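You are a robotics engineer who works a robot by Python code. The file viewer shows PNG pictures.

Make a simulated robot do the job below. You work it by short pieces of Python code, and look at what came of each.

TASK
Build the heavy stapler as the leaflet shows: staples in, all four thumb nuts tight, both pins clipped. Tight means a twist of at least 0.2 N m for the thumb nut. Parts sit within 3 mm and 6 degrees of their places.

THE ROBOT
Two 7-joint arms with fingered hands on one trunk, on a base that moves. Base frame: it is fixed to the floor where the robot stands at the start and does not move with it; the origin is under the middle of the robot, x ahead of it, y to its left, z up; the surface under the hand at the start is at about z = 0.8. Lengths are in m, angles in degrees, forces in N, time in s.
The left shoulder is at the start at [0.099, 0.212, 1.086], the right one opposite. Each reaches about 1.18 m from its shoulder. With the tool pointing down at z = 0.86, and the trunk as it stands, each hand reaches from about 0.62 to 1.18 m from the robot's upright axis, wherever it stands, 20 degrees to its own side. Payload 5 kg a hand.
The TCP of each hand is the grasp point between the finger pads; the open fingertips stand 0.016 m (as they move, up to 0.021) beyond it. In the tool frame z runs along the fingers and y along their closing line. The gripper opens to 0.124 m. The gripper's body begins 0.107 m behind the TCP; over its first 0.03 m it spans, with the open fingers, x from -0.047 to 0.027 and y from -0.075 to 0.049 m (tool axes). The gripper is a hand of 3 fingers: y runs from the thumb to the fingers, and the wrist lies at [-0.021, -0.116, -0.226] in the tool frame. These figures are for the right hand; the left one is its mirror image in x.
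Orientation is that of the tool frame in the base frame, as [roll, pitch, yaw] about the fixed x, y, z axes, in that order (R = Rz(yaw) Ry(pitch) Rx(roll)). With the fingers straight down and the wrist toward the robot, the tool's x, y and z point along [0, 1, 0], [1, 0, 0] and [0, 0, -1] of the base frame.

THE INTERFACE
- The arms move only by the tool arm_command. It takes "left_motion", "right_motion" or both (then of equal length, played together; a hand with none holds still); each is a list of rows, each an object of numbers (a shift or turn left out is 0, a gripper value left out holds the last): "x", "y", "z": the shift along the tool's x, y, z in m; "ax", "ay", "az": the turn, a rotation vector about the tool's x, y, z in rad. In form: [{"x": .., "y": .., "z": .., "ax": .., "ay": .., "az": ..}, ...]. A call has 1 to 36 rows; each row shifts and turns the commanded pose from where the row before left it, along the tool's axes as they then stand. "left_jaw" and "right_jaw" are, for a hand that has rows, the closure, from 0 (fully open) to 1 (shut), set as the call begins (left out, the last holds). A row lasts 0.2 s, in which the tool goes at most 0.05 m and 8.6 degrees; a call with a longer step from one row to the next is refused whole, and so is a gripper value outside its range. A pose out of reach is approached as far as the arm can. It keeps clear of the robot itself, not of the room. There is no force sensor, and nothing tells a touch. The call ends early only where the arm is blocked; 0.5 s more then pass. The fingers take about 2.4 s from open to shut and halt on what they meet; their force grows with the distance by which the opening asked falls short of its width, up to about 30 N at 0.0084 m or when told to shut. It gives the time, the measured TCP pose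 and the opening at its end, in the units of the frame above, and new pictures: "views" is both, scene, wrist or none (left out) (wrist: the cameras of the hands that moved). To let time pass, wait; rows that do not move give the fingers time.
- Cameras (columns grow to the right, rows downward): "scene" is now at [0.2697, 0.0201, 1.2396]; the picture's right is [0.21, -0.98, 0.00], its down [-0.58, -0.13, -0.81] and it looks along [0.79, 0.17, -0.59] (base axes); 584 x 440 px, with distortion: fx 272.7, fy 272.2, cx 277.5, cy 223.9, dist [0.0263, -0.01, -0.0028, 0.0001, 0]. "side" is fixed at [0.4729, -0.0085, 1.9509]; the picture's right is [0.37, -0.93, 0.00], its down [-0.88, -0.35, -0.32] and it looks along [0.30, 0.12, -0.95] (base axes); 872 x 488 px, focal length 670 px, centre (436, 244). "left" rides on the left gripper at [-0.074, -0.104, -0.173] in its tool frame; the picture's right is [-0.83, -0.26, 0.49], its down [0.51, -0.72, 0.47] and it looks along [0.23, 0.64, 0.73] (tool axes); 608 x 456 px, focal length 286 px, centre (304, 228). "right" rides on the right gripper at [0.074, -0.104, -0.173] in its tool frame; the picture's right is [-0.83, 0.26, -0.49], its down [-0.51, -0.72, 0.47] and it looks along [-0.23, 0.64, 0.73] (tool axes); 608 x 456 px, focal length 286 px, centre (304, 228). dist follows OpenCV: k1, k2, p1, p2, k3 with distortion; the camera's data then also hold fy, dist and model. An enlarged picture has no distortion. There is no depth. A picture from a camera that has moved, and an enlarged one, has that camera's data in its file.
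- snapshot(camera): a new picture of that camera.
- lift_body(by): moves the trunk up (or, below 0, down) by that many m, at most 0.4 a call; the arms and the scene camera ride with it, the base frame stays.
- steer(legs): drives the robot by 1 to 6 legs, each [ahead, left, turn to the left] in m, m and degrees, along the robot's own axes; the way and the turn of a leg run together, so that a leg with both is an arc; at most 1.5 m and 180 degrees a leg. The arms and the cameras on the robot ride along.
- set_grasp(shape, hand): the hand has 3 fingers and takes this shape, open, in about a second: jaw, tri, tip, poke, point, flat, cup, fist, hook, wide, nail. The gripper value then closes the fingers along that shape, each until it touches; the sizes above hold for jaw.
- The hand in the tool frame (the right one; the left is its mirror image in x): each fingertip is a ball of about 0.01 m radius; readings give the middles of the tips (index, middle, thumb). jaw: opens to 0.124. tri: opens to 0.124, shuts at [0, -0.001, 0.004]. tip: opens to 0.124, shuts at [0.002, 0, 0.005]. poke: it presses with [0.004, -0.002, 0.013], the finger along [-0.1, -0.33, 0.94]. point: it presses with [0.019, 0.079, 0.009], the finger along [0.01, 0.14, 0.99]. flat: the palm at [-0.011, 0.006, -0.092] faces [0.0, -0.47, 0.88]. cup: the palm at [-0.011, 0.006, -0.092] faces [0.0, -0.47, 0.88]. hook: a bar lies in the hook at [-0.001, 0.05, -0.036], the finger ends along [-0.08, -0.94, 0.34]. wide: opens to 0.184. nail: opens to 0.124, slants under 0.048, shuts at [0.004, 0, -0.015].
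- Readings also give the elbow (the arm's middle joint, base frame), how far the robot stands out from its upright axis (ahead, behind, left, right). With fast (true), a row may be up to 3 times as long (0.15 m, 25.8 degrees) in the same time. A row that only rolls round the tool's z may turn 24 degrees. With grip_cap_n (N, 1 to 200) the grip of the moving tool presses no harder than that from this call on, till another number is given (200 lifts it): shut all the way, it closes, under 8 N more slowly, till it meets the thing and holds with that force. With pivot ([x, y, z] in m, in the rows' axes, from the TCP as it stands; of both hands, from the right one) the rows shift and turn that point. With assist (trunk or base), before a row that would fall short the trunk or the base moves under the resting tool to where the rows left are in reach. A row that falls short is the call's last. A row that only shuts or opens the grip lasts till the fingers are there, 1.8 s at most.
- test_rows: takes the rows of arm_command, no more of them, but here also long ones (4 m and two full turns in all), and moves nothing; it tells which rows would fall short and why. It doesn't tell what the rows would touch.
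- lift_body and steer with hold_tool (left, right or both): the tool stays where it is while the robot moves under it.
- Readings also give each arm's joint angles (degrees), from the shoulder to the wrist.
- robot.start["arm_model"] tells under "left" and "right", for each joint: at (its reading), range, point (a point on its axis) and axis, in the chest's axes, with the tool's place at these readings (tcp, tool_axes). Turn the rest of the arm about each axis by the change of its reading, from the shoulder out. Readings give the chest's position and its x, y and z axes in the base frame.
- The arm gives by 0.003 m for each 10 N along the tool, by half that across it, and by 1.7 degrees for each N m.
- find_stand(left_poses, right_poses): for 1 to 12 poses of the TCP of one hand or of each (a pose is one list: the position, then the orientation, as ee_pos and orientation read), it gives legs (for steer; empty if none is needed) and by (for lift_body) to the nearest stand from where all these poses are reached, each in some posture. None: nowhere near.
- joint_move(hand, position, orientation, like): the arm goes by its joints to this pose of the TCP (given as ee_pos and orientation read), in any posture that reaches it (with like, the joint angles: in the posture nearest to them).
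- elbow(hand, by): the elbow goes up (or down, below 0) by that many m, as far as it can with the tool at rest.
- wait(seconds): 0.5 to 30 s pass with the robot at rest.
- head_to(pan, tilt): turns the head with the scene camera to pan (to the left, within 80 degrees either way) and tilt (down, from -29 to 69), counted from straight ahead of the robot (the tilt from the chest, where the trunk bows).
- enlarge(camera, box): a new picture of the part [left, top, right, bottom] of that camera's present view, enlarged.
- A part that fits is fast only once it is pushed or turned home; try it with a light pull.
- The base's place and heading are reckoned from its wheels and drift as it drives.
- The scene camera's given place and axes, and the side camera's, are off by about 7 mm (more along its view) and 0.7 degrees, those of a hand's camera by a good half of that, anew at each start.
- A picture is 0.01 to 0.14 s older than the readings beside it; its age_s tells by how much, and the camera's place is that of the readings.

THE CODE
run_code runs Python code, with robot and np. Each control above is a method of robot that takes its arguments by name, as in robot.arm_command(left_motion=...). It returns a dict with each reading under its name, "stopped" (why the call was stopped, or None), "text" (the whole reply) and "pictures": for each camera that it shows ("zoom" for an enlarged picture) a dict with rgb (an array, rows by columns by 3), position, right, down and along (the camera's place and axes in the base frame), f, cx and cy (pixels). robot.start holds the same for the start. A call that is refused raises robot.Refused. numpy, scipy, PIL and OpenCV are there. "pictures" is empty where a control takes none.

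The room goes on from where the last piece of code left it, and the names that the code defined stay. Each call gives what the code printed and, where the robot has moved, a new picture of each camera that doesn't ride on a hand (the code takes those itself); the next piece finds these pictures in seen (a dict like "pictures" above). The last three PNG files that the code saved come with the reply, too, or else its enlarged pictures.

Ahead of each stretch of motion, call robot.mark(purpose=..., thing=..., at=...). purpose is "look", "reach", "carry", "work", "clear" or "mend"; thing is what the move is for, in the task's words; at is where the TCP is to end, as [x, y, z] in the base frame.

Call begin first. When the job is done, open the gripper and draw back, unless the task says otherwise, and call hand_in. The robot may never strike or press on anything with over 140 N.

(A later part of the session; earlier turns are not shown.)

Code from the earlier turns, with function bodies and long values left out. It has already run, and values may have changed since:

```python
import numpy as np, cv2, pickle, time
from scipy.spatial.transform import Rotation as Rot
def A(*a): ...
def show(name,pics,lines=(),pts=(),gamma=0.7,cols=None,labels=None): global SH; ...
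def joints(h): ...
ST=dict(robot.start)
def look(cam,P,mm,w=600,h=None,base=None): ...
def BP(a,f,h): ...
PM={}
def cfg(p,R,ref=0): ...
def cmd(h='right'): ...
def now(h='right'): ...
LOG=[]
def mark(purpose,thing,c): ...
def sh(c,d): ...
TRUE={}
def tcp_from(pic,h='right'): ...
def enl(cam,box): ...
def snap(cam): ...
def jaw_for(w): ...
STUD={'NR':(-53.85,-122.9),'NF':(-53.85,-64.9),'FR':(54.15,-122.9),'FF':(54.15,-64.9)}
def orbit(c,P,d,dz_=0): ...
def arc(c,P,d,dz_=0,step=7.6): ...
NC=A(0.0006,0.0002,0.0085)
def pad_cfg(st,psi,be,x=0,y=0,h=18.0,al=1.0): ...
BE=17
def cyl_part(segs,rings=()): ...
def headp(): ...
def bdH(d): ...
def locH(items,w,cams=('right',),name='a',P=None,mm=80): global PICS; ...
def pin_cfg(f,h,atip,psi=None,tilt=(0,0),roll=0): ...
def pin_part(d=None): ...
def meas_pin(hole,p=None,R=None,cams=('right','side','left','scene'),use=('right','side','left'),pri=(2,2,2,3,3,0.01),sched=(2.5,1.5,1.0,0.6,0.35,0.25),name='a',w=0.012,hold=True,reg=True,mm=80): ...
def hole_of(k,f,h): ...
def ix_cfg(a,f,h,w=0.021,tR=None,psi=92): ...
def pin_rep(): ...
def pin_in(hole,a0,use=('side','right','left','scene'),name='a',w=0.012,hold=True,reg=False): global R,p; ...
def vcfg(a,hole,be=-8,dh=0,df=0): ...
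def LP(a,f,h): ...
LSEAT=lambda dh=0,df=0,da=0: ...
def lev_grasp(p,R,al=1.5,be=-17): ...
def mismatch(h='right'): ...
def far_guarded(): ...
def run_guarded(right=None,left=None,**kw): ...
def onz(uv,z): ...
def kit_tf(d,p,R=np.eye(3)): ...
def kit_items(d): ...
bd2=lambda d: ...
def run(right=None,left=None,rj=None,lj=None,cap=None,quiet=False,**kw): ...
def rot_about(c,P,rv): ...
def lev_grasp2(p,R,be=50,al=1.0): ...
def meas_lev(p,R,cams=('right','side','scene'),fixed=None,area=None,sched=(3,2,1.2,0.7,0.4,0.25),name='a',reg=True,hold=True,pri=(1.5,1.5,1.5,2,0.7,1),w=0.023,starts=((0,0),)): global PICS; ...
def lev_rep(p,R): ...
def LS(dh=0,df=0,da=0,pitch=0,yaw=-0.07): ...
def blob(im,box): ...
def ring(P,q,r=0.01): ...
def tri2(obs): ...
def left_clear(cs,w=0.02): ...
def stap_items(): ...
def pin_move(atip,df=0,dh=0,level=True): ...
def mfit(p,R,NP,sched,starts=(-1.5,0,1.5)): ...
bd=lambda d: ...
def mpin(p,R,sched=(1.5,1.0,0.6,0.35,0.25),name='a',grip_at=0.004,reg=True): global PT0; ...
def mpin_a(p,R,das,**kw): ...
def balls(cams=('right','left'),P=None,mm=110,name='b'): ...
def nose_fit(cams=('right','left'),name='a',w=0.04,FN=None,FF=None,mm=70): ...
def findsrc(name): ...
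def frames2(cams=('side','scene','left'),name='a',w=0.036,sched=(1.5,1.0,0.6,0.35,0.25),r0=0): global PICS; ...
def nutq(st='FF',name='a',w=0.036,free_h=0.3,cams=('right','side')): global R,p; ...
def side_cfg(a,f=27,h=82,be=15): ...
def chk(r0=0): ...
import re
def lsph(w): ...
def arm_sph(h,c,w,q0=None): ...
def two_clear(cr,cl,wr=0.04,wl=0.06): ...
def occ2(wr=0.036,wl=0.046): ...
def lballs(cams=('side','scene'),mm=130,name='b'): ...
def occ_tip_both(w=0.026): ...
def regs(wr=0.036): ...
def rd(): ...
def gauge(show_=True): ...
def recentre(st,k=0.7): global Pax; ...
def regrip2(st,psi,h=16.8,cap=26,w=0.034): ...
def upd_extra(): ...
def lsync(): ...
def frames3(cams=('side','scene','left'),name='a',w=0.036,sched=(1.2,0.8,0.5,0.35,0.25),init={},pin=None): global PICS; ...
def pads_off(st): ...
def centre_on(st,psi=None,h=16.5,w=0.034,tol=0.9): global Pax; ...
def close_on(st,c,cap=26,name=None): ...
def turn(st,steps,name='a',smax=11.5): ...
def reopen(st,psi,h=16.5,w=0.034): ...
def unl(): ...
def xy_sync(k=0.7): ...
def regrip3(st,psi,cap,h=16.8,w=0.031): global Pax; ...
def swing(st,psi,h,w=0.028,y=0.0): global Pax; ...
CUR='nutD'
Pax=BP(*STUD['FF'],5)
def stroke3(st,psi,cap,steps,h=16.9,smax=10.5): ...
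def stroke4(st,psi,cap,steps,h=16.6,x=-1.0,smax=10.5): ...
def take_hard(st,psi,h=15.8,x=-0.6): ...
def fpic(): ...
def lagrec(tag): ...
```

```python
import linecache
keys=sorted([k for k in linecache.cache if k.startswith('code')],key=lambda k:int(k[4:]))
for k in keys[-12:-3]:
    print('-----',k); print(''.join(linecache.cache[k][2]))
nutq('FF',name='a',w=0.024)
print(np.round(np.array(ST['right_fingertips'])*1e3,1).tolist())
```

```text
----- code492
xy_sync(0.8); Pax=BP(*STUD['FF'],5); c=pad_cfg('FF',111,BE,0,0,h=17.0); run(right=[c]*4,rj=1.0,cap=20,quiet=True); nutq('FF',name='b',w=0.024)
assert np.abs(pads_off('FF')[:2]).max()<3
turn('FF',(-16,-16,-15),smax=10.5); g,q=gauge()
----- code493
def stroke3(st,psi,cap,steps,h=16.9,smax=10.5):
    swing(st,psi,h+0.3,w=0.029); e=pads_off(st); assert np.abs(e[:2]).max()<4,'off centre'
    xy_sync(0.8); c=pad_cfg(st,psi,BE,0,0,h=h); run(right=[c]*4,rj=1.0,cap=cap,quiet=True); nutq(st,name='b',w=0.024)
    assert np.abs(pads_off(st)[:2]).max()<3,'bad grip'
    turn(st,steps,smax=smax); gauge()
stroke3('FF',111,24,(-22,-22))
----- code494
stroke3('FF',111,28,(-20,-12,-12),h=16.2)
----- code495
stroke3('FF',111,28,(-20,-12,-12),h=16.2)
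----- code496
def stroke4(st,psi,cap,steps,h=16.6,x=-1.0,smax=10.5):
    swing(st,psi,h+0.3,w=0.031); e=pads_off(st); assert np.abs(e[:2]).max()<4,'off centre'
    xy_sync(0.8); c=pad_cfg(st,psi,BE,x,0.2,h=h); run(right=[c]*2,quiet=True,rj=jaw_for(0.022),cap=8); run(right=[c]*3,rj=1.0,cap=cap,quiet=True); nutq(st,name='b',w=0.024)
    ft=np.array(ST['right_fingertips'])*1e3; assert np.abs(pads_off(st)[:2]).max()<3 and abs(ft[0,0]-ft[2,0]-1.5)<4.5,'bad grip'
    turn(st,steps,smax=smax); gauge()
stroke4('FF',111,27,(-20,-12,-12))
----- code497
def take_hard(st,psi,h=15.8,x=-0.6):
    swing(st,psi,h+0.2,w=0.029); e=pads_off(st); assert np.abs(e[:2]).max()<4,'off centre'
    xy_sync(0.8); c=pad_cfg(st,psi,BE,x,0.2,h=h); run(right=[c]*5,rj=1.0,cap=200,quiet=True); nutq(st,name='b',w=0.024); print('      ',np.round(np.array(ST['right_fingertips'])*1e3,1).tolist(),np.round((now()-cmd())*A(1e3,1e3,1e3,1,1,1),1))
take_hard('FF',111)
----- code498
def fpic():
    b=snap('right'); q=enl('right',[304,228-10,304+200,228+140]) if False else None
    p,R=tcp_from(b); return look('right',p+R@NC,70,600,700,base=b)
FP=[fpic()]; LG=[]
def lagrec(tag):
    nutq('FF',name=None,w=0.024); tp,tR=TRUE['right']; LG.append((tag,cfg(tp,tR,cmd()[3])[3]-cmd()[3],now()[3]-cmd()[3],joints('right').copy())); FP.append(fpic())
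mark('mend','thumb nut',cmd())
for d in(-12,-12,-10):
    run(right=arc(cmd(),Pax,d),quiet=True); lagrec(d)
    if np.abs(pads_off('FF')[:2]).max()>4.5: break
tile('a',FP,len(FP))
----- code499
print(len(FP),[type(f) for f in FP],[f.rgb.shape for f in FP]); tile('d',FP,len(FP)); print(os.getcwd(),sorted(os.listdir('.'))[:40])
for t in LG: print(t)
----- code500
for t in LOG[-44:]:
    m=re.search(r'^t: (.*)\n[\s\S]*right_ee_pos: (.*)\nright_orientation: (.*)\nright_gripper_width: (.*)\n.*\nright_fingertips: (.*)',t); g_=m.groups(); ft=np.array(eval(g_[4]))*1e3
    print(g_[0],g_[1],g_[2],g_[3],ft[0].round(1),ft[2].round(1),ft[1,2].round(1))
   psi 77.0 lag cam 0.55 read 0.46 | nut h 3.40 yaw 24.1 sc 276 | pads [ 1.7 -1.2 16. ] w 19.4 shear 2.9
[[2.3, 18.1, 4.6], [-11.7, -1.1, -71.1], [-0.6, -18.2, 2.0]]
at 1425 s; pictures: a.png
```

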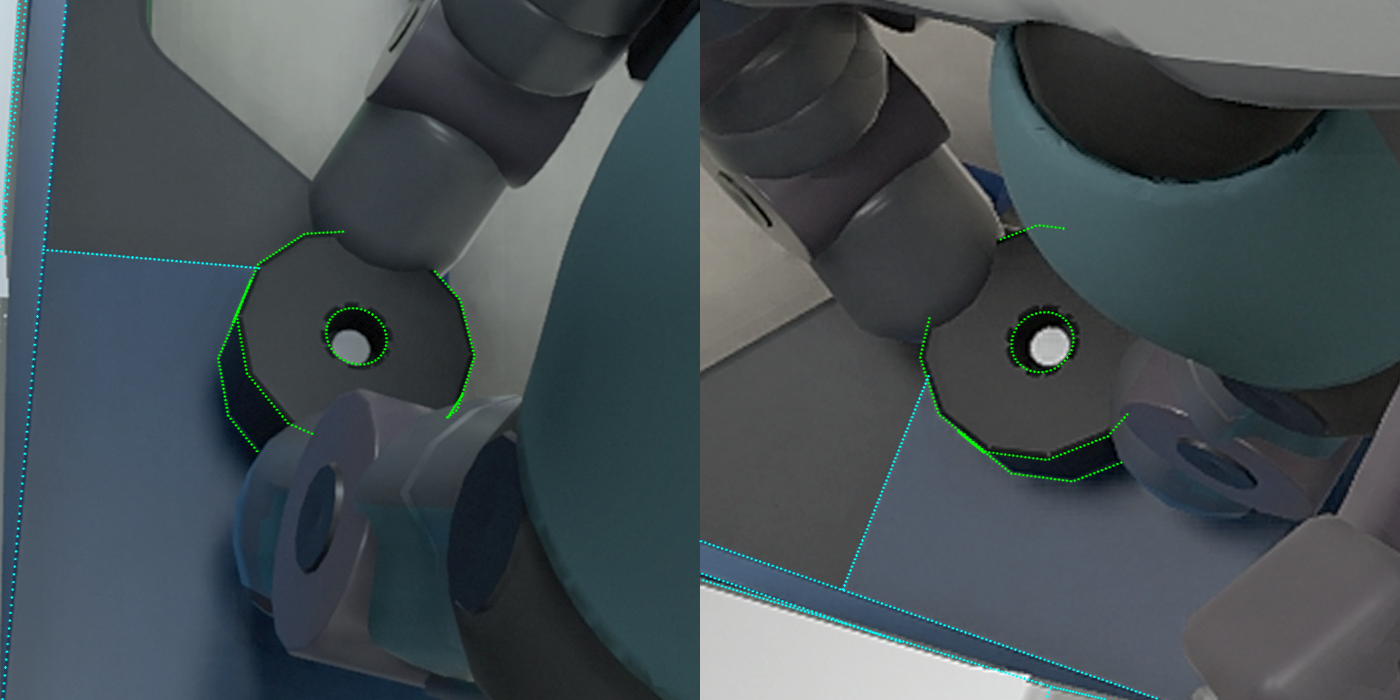

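```python
for t in LOG[-75:]:
    m=re.search(r'^t: (.*)\n[\s\S]*right_ee_pos: (.*)\nright_orientation: (.*)\nright_gripper_width: (.*)\n.*\nright_fingertips: (.*)',t)
    if not m: continue
    g_=m.groups(); ft=np.array(eval(g_[4]))*1e3
    print(g_[0],g_[1],g_[2],g_[3],ft[0].round(1),ft[2].round(1),ft[1,2].round(1))
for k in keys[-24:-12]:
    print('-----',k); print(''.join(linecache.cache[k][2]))
```

```text
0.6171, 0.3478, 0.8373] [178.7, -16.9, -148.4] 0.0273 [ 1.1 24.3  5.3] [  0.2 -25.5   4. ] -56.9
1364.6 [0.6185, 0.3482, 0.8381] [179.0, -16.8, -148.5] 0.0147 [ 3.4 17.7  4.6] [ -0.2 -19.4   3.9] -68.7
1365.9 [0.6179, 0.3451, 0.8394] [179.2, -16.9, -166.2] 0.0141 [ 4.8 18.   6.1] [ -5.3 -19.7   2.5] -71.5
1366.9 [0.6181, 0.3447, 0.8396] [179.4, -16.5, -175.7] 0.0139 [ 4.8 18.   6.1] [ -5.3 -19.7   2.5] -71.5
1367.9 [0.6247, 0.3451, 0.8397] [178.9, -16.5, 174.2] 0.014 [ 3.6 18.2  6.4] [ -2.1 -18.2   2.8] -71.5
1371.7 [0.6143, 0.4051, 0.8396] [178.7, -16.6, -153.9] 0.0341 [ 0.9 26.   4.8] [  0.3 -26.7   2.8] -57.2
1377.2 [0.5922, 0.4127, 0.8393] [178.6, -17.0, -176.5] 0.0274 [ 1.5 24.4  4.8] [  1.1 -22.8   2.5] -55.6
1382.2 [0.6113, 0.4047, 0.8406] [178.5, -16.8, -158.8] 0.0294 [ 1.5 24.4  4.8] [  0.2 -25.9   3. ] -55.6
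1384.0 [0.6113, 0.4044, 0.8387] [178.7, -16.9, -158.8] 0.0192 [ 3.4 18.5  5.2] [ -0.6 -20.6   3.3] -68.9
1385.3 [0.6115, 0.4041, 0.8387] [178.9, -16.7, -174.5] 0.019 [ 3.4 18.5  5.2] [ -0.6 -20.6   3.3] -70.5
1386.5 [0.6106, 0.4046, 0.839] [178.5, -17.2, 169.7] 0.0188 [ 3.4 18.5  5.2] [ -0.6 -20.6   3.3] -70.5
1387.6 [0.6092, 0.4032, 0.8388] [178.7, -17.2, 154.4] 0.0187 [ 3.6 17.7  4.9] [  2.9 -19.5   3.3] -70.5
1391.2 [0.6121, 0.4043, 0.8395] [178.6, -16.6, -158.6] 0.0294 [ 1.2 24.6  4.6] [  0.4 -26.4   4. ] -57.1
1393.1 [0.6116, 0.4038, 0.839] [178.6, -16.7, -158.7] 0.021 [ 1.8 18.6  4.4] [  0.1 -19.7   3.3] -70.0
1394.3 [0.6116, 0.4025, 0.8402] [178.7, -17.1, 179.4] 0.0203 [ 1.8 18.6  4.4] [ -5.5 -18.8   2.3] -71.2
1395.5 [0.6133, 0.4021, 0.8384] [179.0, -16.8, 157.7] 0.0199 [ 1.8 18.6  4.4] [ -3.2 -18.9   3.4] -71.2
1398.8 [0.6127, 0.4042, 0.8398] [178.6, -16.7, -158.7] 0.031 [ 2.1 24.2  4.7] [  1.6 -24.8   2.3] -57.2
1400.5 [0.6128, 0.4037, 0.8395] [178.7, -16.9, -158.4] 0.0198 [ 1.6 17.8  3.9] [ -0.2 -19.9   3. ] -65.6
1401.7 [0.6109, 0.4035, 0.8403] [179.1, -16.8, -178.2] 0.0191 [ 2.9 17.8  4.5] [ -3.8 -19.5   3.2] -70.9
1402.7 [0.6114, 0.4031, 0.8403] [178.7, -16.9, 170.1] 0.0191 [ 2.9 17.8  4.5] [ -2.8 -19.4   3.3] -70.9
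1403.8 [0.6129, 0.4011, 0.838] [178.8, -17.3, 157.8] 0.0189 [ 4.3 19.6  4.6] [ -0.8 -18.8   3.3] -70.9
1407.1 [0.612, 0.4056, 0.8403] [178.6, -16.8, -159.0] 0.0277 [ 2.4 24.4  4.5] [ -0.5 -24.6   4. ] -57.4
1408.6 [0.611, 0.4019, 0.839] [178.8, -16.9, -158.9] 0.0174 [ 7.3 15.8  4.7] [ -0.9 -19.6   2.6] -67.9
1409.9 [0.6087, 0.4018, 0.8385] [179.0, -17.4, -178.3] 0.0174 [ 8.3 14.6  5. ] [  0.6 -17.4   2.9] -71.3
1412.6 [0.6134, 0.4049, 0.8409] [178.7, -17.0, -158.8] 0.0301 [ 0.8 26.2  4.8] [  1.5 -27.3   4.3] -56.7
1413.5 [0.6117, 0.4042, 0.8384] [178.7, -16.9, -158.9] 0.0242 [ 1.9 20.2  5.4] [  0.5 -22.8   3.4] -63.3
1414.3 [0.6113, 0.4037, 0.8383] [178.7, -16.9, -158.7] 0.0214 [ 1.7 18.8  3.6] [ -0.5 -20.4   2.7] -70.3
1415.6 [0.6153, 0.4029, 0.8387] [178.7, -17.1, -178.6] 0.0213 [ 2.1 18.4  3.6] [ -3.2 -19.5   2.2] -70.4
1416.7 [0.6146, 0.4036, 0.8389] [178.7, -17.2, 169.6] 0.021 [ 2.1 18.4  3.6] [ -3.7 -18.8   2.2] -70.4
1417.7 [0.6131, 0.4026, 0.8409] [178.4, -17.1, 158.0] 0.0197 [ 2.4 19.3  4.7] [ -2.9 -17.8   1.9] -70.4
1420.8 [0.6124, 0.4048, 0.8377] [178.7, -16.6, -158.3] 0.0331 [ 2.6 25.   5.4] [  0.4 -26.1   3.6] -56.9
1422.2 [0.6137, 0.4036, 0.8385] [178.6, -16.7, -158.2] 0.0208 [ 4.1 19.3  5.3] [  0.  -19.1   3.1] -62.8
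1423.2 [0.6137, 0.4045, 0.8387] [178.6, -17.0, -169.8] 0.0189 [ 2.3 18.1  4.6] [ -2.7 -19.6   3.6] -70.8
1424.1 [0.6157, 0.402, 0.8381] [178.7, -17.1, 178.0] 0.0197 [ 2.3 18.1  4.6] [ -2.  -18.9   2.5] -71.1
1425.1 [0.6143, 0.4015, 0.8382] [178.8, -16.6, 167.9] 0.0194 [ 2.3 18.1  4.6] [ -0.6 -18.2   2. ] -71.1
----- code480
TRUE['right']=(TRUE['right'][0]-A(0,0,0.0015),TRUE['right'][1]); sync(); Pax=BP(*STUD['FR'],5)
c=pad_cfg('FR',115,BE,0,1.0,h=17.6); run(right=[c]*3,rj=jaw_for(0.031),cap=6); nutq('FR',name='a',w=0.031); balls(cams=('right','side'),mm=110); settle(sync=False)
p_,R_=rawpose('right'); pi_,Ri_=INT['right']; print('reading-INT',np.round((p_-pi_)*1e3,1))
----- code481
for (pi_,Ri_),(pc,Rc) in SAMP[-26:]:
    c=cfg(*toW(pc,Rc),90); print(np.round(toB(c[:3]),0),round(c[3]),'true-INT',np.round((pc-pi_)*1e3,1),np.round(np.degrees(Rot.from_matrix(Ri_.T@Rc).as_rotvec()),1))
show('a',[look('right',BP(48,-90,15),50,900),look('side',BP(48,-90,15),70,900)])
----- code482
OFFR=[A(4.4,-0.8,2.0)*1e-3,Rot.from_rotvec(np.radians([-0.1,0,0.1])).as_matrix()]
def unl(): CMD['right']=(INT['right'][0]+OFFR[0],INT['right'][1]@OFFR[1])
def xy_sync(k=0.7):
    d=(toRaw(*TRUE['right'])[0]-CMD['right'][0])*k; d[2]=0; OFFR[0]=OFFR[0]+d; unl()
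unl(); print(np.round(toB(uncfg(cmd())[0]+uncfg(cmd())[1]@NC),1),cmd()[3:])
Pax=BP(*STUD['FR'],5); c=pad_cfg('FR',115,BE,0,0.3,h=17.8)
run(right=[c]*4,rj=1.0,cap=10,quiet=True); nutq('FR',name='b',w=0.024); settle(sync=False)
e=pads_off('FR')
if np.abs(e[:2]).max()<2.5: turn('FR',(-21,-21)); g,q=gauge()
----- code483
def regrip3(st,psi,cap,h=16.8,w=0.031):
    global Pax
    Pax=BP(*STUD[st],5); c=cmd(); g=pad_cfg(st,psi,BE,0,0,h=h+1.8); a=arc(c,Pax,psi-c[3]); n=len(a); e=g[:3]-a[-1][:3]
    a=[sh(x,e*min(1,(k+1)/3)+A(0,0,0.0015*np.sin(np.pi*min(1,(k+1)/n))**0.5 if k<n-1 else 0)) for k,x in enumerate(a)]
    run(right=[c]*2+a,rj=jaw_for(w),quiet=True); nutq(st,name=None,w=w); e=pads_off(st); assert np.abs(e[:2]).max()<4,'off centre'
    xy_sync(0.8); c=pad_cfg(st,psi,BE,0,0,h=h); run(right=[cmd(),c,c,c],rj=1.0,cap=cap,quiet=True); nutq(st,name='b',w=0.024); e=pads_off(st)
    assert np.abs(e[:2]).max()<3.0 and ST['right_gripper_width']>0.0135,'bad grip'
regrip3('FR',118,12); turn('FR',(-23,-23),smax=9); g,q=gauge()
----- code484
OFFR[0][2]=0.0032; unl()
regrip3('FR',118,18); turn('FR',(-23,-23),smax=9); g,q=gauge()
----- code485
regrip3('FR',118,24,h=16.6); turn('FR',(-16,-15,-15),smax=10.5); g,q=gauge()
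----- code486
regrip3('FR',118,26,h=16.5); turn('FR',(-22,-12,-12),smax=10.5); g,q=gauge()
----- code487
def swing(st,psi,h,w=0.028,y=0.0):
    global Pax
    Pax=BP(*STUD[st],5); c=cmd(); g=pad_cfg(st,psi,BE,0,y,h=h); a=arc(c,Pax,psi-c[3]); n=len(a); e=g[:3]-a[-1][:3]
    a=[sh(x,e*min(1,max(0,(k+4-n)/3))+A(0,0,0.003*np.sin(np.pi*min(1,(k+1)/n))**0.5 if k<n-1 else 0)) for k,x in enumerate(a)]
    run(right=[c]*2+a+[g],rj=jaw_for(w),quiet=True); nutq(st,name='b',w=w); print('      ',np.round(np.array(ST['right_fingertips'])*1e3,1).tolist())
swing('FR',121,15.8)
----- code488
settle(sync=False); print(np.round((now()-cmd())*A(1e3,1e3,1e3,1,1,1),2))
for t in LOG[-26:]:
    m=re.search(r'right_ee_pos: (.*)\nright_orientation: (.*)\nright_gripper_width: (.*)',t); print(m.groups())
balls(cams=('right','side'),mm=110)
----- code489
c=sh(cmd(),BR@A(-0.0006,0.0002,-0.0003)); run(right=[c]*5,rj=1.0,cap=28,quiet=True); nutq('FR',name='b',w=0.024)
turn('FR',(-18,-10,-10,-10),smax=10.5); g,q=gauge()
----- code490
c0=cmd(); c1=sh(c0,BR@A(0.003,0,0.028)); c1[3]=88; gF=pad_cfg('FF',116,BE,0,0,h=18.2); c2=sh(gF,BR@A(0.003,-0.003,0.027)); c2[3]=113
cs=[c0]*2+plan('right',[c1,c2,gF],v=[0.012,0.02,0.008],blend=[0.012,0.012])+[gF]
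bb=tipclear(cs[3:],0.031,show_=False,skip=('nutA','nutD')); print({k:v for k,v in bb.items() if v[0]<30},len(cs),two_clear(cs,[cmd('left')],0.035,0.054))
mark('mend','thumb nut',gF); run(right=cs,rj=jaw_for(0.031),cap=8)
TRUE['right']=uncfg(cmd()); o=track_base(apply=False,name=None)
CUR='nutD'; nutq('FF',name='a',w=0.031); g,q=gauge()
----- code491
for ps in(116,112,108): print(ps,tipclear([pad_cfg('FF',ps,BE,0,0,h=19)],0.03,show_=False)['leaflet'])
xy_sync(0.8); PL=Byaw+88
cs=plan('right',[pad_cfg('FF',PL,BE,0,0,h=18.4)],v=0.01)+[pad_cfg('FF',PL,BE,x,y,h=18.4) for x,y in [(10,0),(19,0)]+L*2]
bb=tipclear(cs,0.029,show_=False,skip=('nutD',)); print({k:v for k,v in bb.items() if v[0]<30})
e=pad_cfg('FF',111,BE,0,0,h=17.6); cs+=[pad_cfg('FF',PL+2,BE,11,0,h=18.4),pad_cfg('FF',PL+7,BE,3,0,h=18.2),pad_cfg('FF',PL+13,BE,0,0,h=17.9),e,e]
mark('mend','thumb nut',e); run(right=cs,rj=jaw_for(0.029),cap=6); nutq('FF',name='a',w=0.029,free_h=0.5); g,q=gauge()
at 1425 s; pictures: none, as the robot has not moved
```

```python
print(findsrc('enl')); print(findsrc('look')); print(findsrc('run')); print(findsrc('grip'))
b=snap('right'); p_,R_=tcp_from(b); uv=b.proj(np.array([p_+R_@NC]))[0] if hasattr(b,'proj') else None; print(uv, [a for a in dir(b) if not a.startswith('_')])
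print(np.ptp(PM['nut12'].V,axis=0) if hasattr(PM['nut12'],'V') else dir(PM['nut12']))
```

```text
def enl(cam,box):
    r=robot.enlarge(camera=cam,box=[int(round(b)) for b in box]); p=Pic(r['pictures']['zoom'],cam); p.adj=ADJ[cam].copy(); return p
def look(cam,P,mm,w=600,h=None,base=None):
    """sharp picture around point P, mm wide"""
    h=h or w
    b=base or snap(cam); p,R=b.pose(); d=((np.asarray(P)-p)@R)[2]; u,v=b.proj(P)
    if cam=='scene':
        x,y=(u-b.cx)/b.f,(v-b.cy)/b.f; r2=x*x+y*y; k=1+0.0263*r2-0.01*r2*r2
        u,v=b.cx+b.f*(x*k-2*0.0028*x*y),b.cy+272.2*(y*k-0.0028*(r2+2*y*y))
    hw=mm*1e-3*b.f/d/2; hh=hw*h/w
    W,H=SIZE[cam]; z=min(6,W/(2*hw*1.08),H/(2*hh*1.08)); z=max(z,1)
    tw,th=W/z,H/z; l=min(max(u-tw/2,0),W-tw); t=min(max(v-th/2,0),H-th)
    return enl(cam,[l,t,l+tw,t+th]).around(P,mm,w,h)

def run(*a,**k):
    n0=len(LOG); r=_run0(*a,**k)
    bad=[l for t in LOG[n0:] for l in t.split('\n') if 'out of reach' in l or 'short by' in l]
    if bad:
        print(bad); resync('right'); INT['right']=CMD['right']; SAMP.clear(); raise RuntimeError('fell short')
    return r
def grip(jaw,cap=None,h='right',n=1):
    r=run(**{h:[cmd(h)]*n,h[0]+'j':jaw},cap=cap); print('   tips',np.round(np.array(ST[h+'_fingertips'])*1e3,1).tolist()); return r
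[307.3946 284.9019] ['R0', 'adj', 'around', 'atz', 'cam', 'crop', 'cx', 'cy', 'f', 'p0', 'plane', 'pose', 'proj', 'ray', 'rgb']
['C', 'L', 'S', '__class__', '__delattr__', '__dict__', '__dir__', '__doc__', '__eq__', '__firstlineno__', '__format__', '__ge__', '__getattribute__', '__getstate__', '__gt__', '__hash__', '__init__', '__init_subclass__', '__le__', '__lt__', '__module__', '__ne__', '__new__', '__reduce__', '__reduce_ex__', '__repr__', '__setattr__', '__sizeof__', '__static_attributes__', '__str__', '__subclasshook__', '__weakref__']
at 1425 s; pictures: none, as the robot has not moved
```

```python
BOX=[307-76,285-62,307+76,285+52]
def fcrop(): return enl('right',BOX).rgb.copy()
FC=[fcrop()]; LG=[]
def rec(tag):
    nutq('FF',name=None,w=0.024); tp,tR=TRUE['right']; LG.append((tag,cfg(tp,tR,cmd()[3])[3]-cmd()[3],now()[3]-cmd()[3])); FC.append(fcrop())
mark('mend','thumb nut',cmd())
for d in(-6,-6):
    c=cmd(); run(right=[orbit(c,Pax,d*0.5,0),orbit(c,Pax,d,0)],quiet=True); rec(d); print(np.round(np.array(ST['right_fingertips'])*1e3,1).tolist())
    if np.abs(pads_off('FF')[:2]).max()>4.5: break
from PIL import Image
Image.fromarray(np.hstack(FC)).save('a.png')
```

```text
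psi 71.0 lag cam 0.63 read 0.67 | nut h 3.41 yaw 23.4 sc 228 | pads [ 1.3 -1.2 15.9] w 19.4 shear 5.8
[[3.6, 18.1, 4.9], [-11.7, -1.1, -71.1], [-2.2, -19.2, 2.0]]
   psi 65.0 lag cam 0.44 read 0.83 | nut h 3.44 yaw 21.7 sc 224 | pads [ 1.3 -1.3 15.8] w 18.8 shear 5.7
[[3.6, 18.1, 4.9], [-11.7, -1.1, -71.1], [-2.1, -19.3, 3.1]]
at 1427 s; pictures: scene, side, a.png
```

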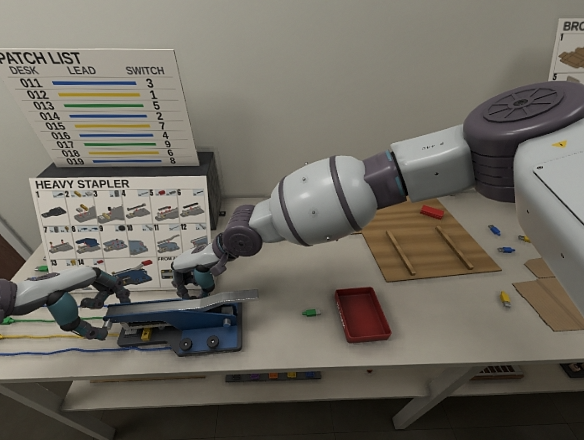

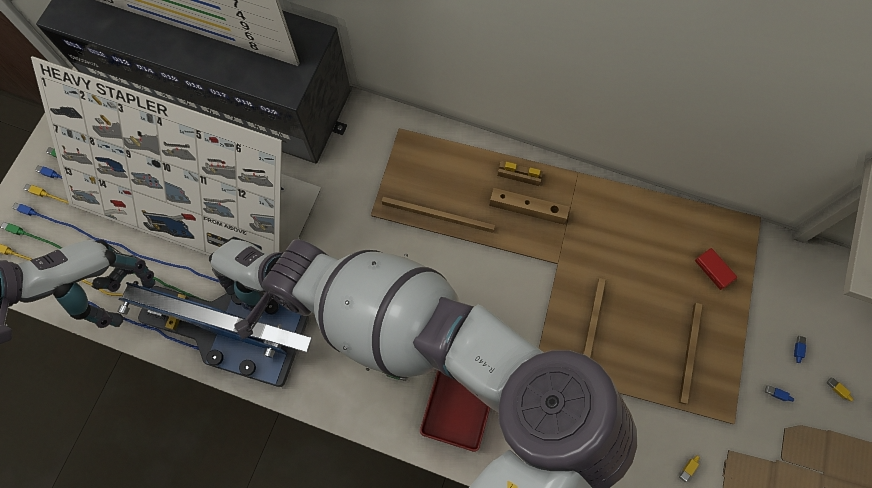

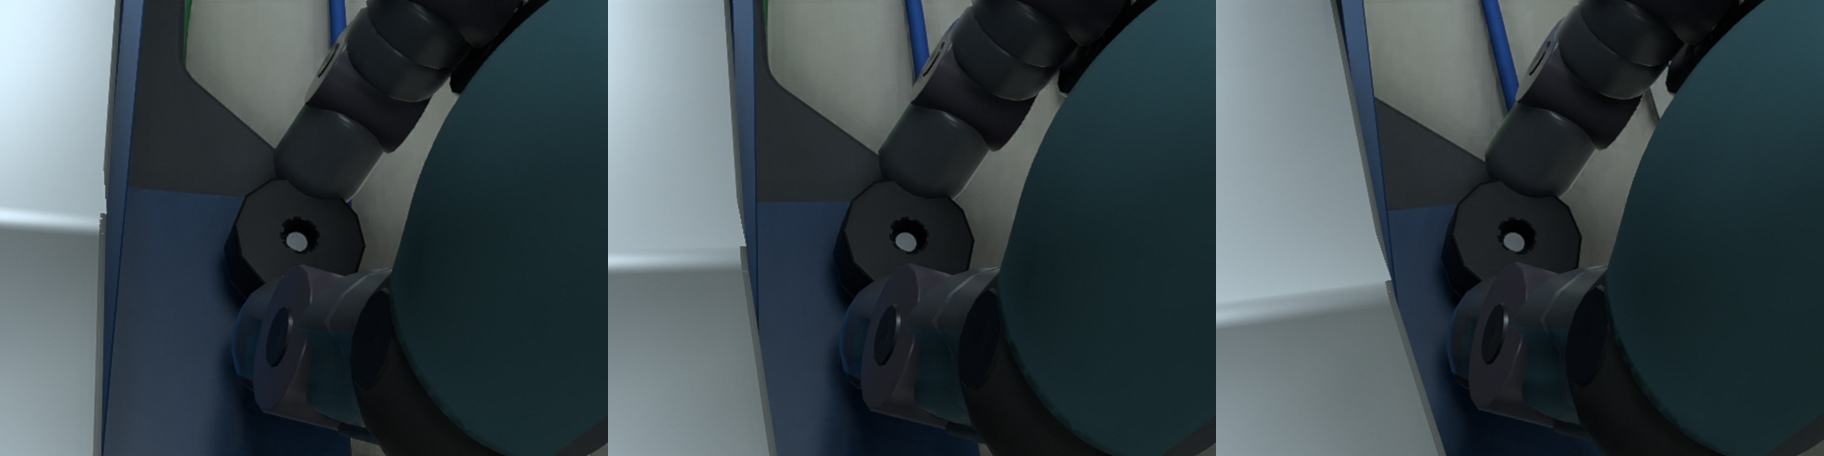

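```python
def yawmeas(w):
    r=[]
    for k in range(2):
        nutq('FF',name=None,w=w); r.append((cfg(*TRUE['right'],cmd()[3]),TRUE['right'][1].copy()))
    return r
y0=yawmeas(0.024); j0=joints('right').copy()
run(right=[cmd()]*2,rj=jaw_for(0.029),quiet=True)
y1=yawmeas(0.029); FC.append(fcrop())
for a,b in zip(y0,y1): print(np.round((b[0]-a[0])*A(1e3,1e3,1e3,1,1,1),2),np.round(np.degrees(Rot.from_matrix(b[1]@a[1].T).as_rotvec()),2))
print(np.round(joints('right')-j0,2)); print(np.round(np.array(ST['right_fingertips'])*1e3,1).tolist())
Image.fromarray(np.hstack(FC[-2:])).save('a.png')
```

```text
psi 65.0 lag cam 0.44 read 0.83 | nut h 3.45 yaw 21.7 sc 225 | pads [ 1.3 -1.4 15.9] w 18.8 shear 5.7
   psi 65.0 lag cam 0.44 read 0.83 | nut h 3.46 yaw 21.8 sc 230 | pads [ 1.3 -1.4 15.9] w 18.8 shear 5.7
   psi 65.0 lag cam -0.21 read -0.22 | nut h 3.45 yaw 22.7 sc 292 | pads [ 0.9 -1.5 16.3] w 31.5 shear 3.5
   psi 65.0 lag cam -0.21 read -0.22 | nut h 3.46 yaw 24.2 sc 295 | pads [ 0.9 -1.4 16.2] w 31.5 shear 3.5
[-0.21 -0.12  0.36 -0.65 -0.59  0.73] [-0.23  0.91 -0.64]
[-0.21 -0.11  0.33 -0.66 -0.6   0.72] [-0.24  0.9  -0.65]
[ 0.2 -0.1 -0.4  0.1 -0.8  0.2  2. ]
[[2.6, 22.9, 4.6], [-11.7, -1.1, -71.1], [-0.9, -25.3, 3.1]]
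at 1428 s; pictures: scene, side, a.png
```

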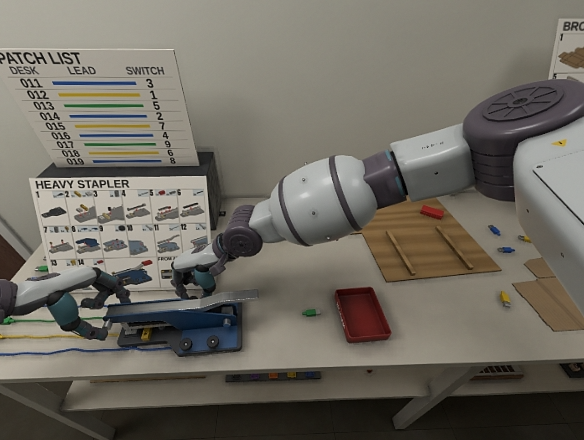

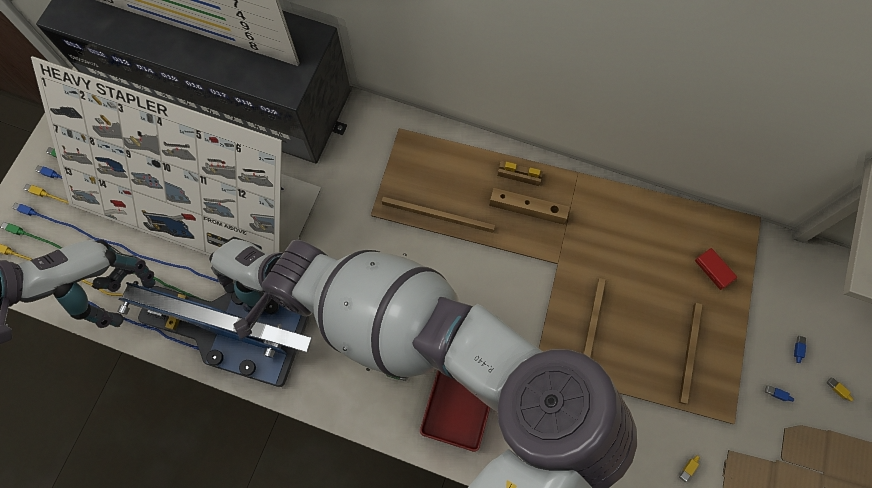

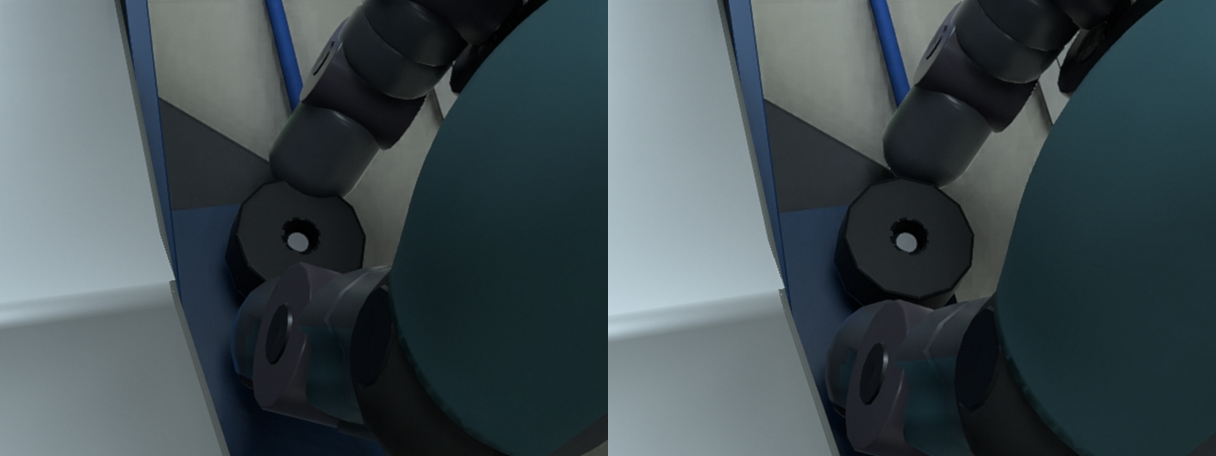

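```python
P_=PM['nut12']; print(type(P_.L),len(P_.L),type(P_.S),len(P_.S),type(P_.C))
pts=np.array([np.concatenate([np.ravel(l[0]),np.ravel(l[1])]) for l in P_.L]).reshape(-1,3)*1e3 if len(P_.L) else None
print(sorted(set((round(float(np.hypot(*q[:2])),1),round(float(q[2]),1)) for q in pts)))
for t in LOG[-6:]:
    m=re.search(r'^t: (.*)\n[\s\S]*right_ee_pos: (.*)\nright_orientation: (.*)\nright_gripper_width: (.*)\n.*\nright_fingertips: (.*)',t)
    if m: print(m.groups())
print(LOG[-1])
show('a',[look('scene',BP(54,-65,12),70,700),look('right',BP(54,-65,12),60,700)])
```

```text
<class 'list'> 3 <class 'list'> 0 <class 'list'>
[(3300.0, 15000.0), (13000.0, 5000.0), (13000.0, 15000.0)]
('1423.2', '[0.6137, 0.4045, 0.8387]', '[178.6, -17.0, -169.8]', '0.0189', '[[0.0023, 0.0181, 0.0046], [-0.0122, -0.0028, -0.0708], [-0.0027, -0.0196, 0.0036]]')
('1424.1', '[0.6157, 0.402, 0.8381]', '[178.7, -17.1, 178.0]', '0.0197', '[[0.0023, 0.0181, 0.0046], [-0.0117, -0.0011, -0.0711], [-0.002, -0.0189, 0.0025]]')
('1425.1', '[0.6143, 0.4015, 0.8382]', '[178.8, -16.6, 167.9]', '0.0194', '[[0.0023, 0.0181, 0.0046], [-0.0117, -0.0011, -0.0711], [-0.0006, -0.0182, 0.002]]')
('1425.8', '[0.6139, 0.4013, 0.8382]', '[178.5, -17.0, 162.2]', '0.0194', '[[0.0036, 0.0181, 0.0049], [-0.0117, -0.0011, -0.0711], [-0.0022, -0.0192, 0.002]]')
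('1426.6', '[0.613, 0.4011, 0.8389]', '[178.7, -16.8, 156.3]', '0.0188', '[[0.0036, 0.0181, 0.0049], [-0.0117, -0.0011, -0.0711], [-0.0021, -0.0193, 0.0031]]')
('1428.0', '[0.6129, 0.4012, 0.8389]', '[178.9, -17.2, 155.2]', '0.0315', '[[0.0026, 0.0229, 0.0046], [-0.0117, -0.0011, -0.0711], [-0.0009, -0.0253, 0.0031]]')
t: 1428.0
left_ee_pos: [0.5353, 0.5382, 0.9004]
left_orientation: [178.8, 22.0, 75.6]
left_gripper_width: 0.0542
left_shape: tip
left_fingertips: [[0.0004, 0.0369, 0.0052], [0.0129, -0.0037, -0.0576], [0.0004, -0.0378, 0.004]]
left_joint angles: [14.8, 34.2, 23.0, 128.6, 65.9, -85.6, 6.1]
left_elbow: [0.0621, 0.6888, 0.8778]
right_ee_pos: [0.6129, 0.4012, 0.8389]
right_orientation: [178.9, -17.2, 155.2]
right_gripper_width: 0.0315
right_shape: tip
right_fingertips: [[0.0026, 0.0229, 0.0046], [-0.0117, -0.0011, -0.0711], [-0.0009, -0.0253, 0.0031]]
right_joint angles: [117.7, 16.1, -121.1, 99.9, 91.6, -18.6, 21.1]
right_elbow: [0.5649, -0.119, 1.269]
right joints allow a turn about the tool's z of: [0.0, 0.0]
trunk travel left (down, up): [-0.459, 0.104]
robot x, y, heading: [0.0334, 0.1953, 0.2]
stands out: [0.685, 0.26, 0.593, 0.398]
chest position: [0.0776, 0.1966, 1.2728]
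chest axes: [[0.9071, 0.0003, -0.4209], [-0.0003, 1.0, 0.0], [0.4209, 0.0001, 0.9071]]
head pan, tilt: [0.1, 42.0]
at 1428 s; pictures: a.png
```

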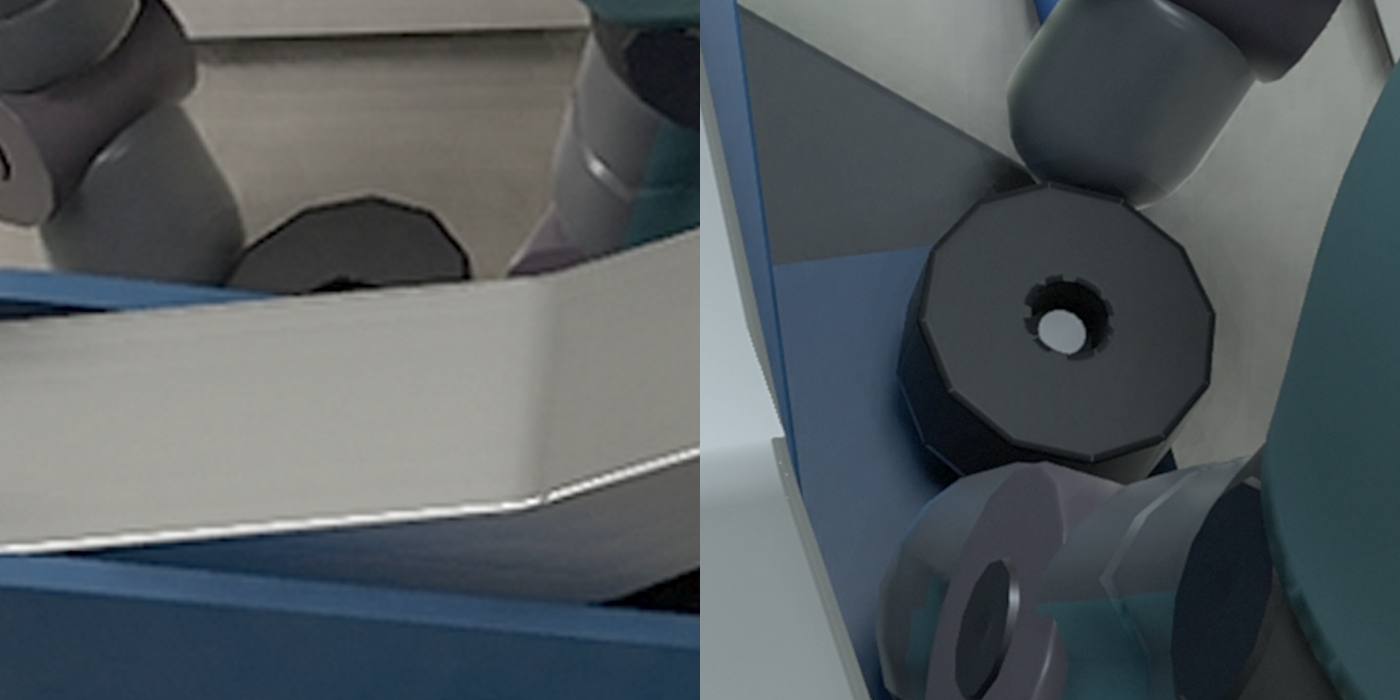

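```python
mark('mend','thumb nut',pad_cfg('FF',111,BE,0,0,h=15.2))
Pax=BP(*STUD['FF'],5); c=cmd(); g=pad_cfg('FF',111,BE,0,0.6,h=15.2); a=arc(c,Pax,111-c[3]); n=len(a); e=g[:3]-a[-1][:3]
a=[sh(x,e*min(1,max(0,(k+4-n)/3))+A(0,0,0.002*np.sin(np.pi*min(1,(k+1)/n))**0.5 if k<n-1 else 0)) for k,x in enumerate(a)]
run(right=a+[g],rj=jaw_for(0.029),quiet=True); nutq('FF',name='b',w=0.029); print(np.round(np.array(ST['right_fingertips'])*1e3,1).tolist(),ST['right_ee_pos'])
FC=[fcrop()]
```

```text
psi 111.0 lag cam 0.08 read -0.01 | nut h 3.53 yaw 21.7 sc 459 | pads [ 0.9  0.2 17. ] w 31.5 shear 2.9
[[2.2, 23.6, 4.8], [-12.0, -3.9, -64.0], [-0.7, -25.3, 3.3]] [0.6139, 0.4047, 0.8388]
at 1430 s; pictures: scene, side, b.png
```

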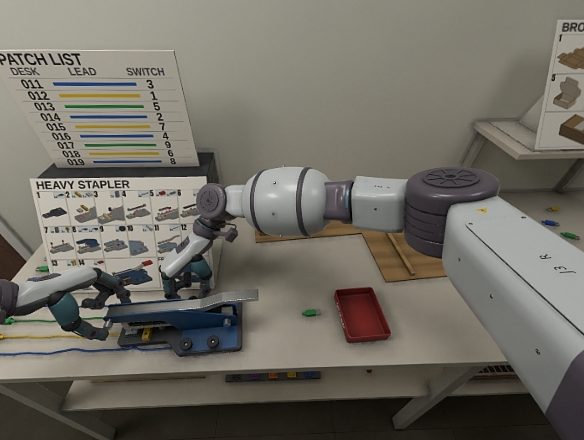

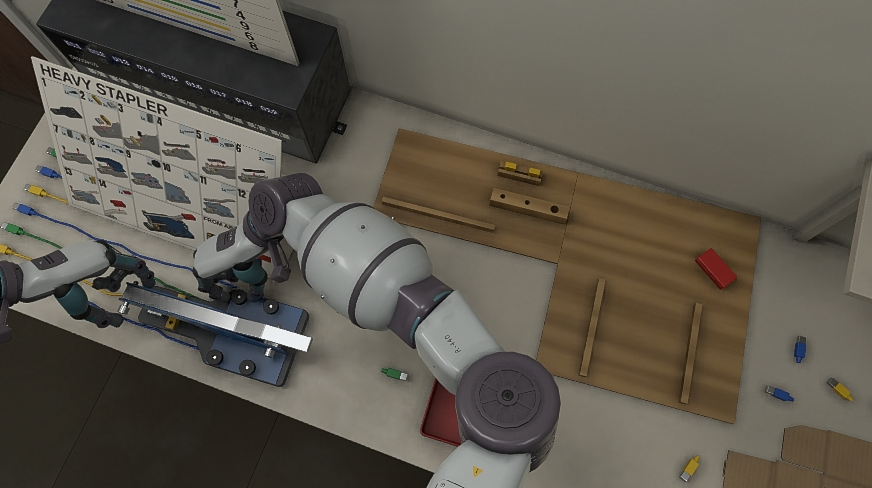

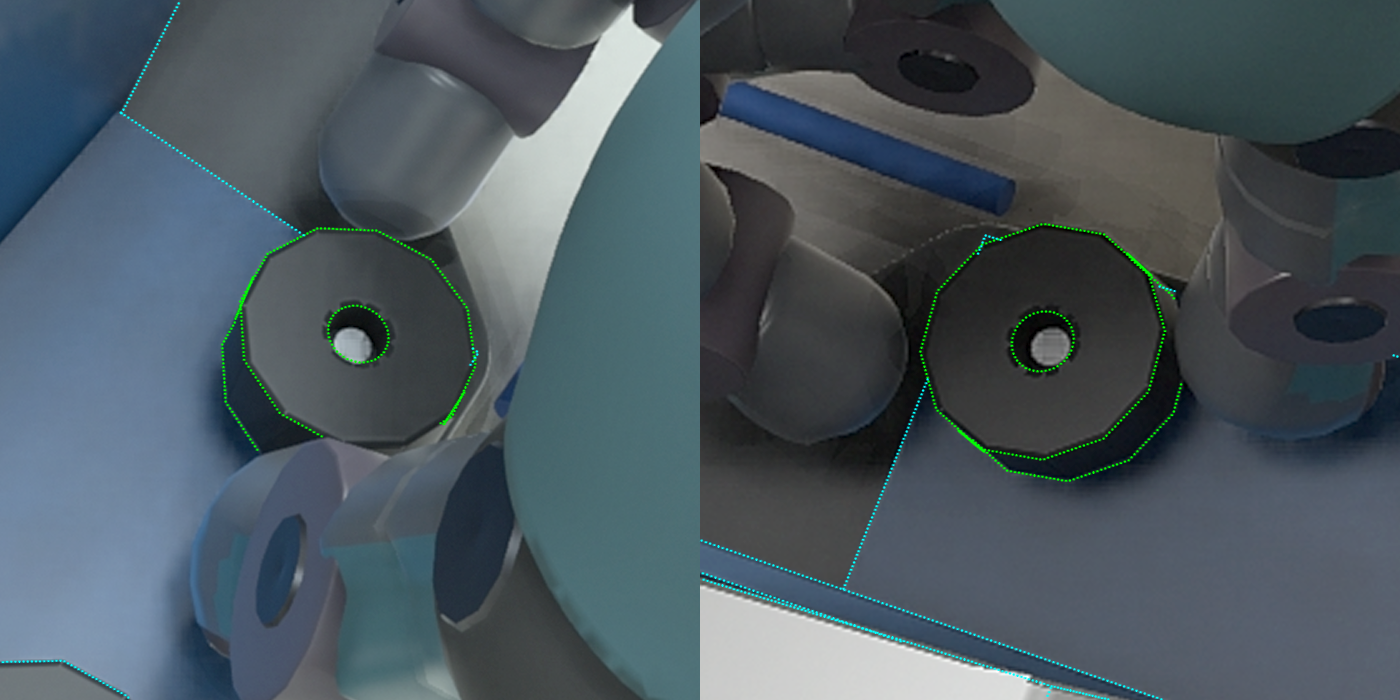

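```python
xy_sync(0.8); c=pad_cfg('FF',111,BE,-0.3,0.0,h=14.4); run(right=[c]*5,rj=1.0,cap=200,quiet=True); nutq('FF',name='b',w=0.024); FC.append(fcrop())
ft=np.array(ST['right_fingertips'])*1e3; print(ft.round(1).tolist())
assert np.abs(pads_off('FF')[:2]).max()<3
turn('FF',(-22,-22),smax=11); FC.append(fcrop()); print(np.round(np.array(ST['right_fingertips'])*1e3,1).tolist())
Image.fromarray(np.hstack(FC)).save('c.png')
```

```text
psi 111.0 lag cam 0.02 read -0.08 | nut h 3.58 yaw 21.9 sc 358 | pads [ 2.7 -1.1 17.4] w 16.6 shear 3.3
[[3.4, 19.1, 4.6], [-11.6, -3.4, -69.0], [0.1, -19.0, 4.0]]
   psi 89.0 lag cam 0.46 read 0.39 | nut h 3.48 yaw 22.3 sc 360 | pads [ 2.9 -1.8 17.1] w 16.4 shear 10.1
        hand -22 nut --0.4
   psi 67.0 lag cam 0.53 read 0.54 | nut h 3.46 yaw 22.1 sc 302 | pads [ 4.7 -2.9 16.4] w 15.9 shear 12.2
        hand -22 nut -0.2
        shear limit
[[4.9, 18.8, 4.8], [-12.8, -1.5, -71.0], [-7.3, -14.1, 2.3]]
at 1435 s; pictures: scene, side, b.png, a.png, c.png
```

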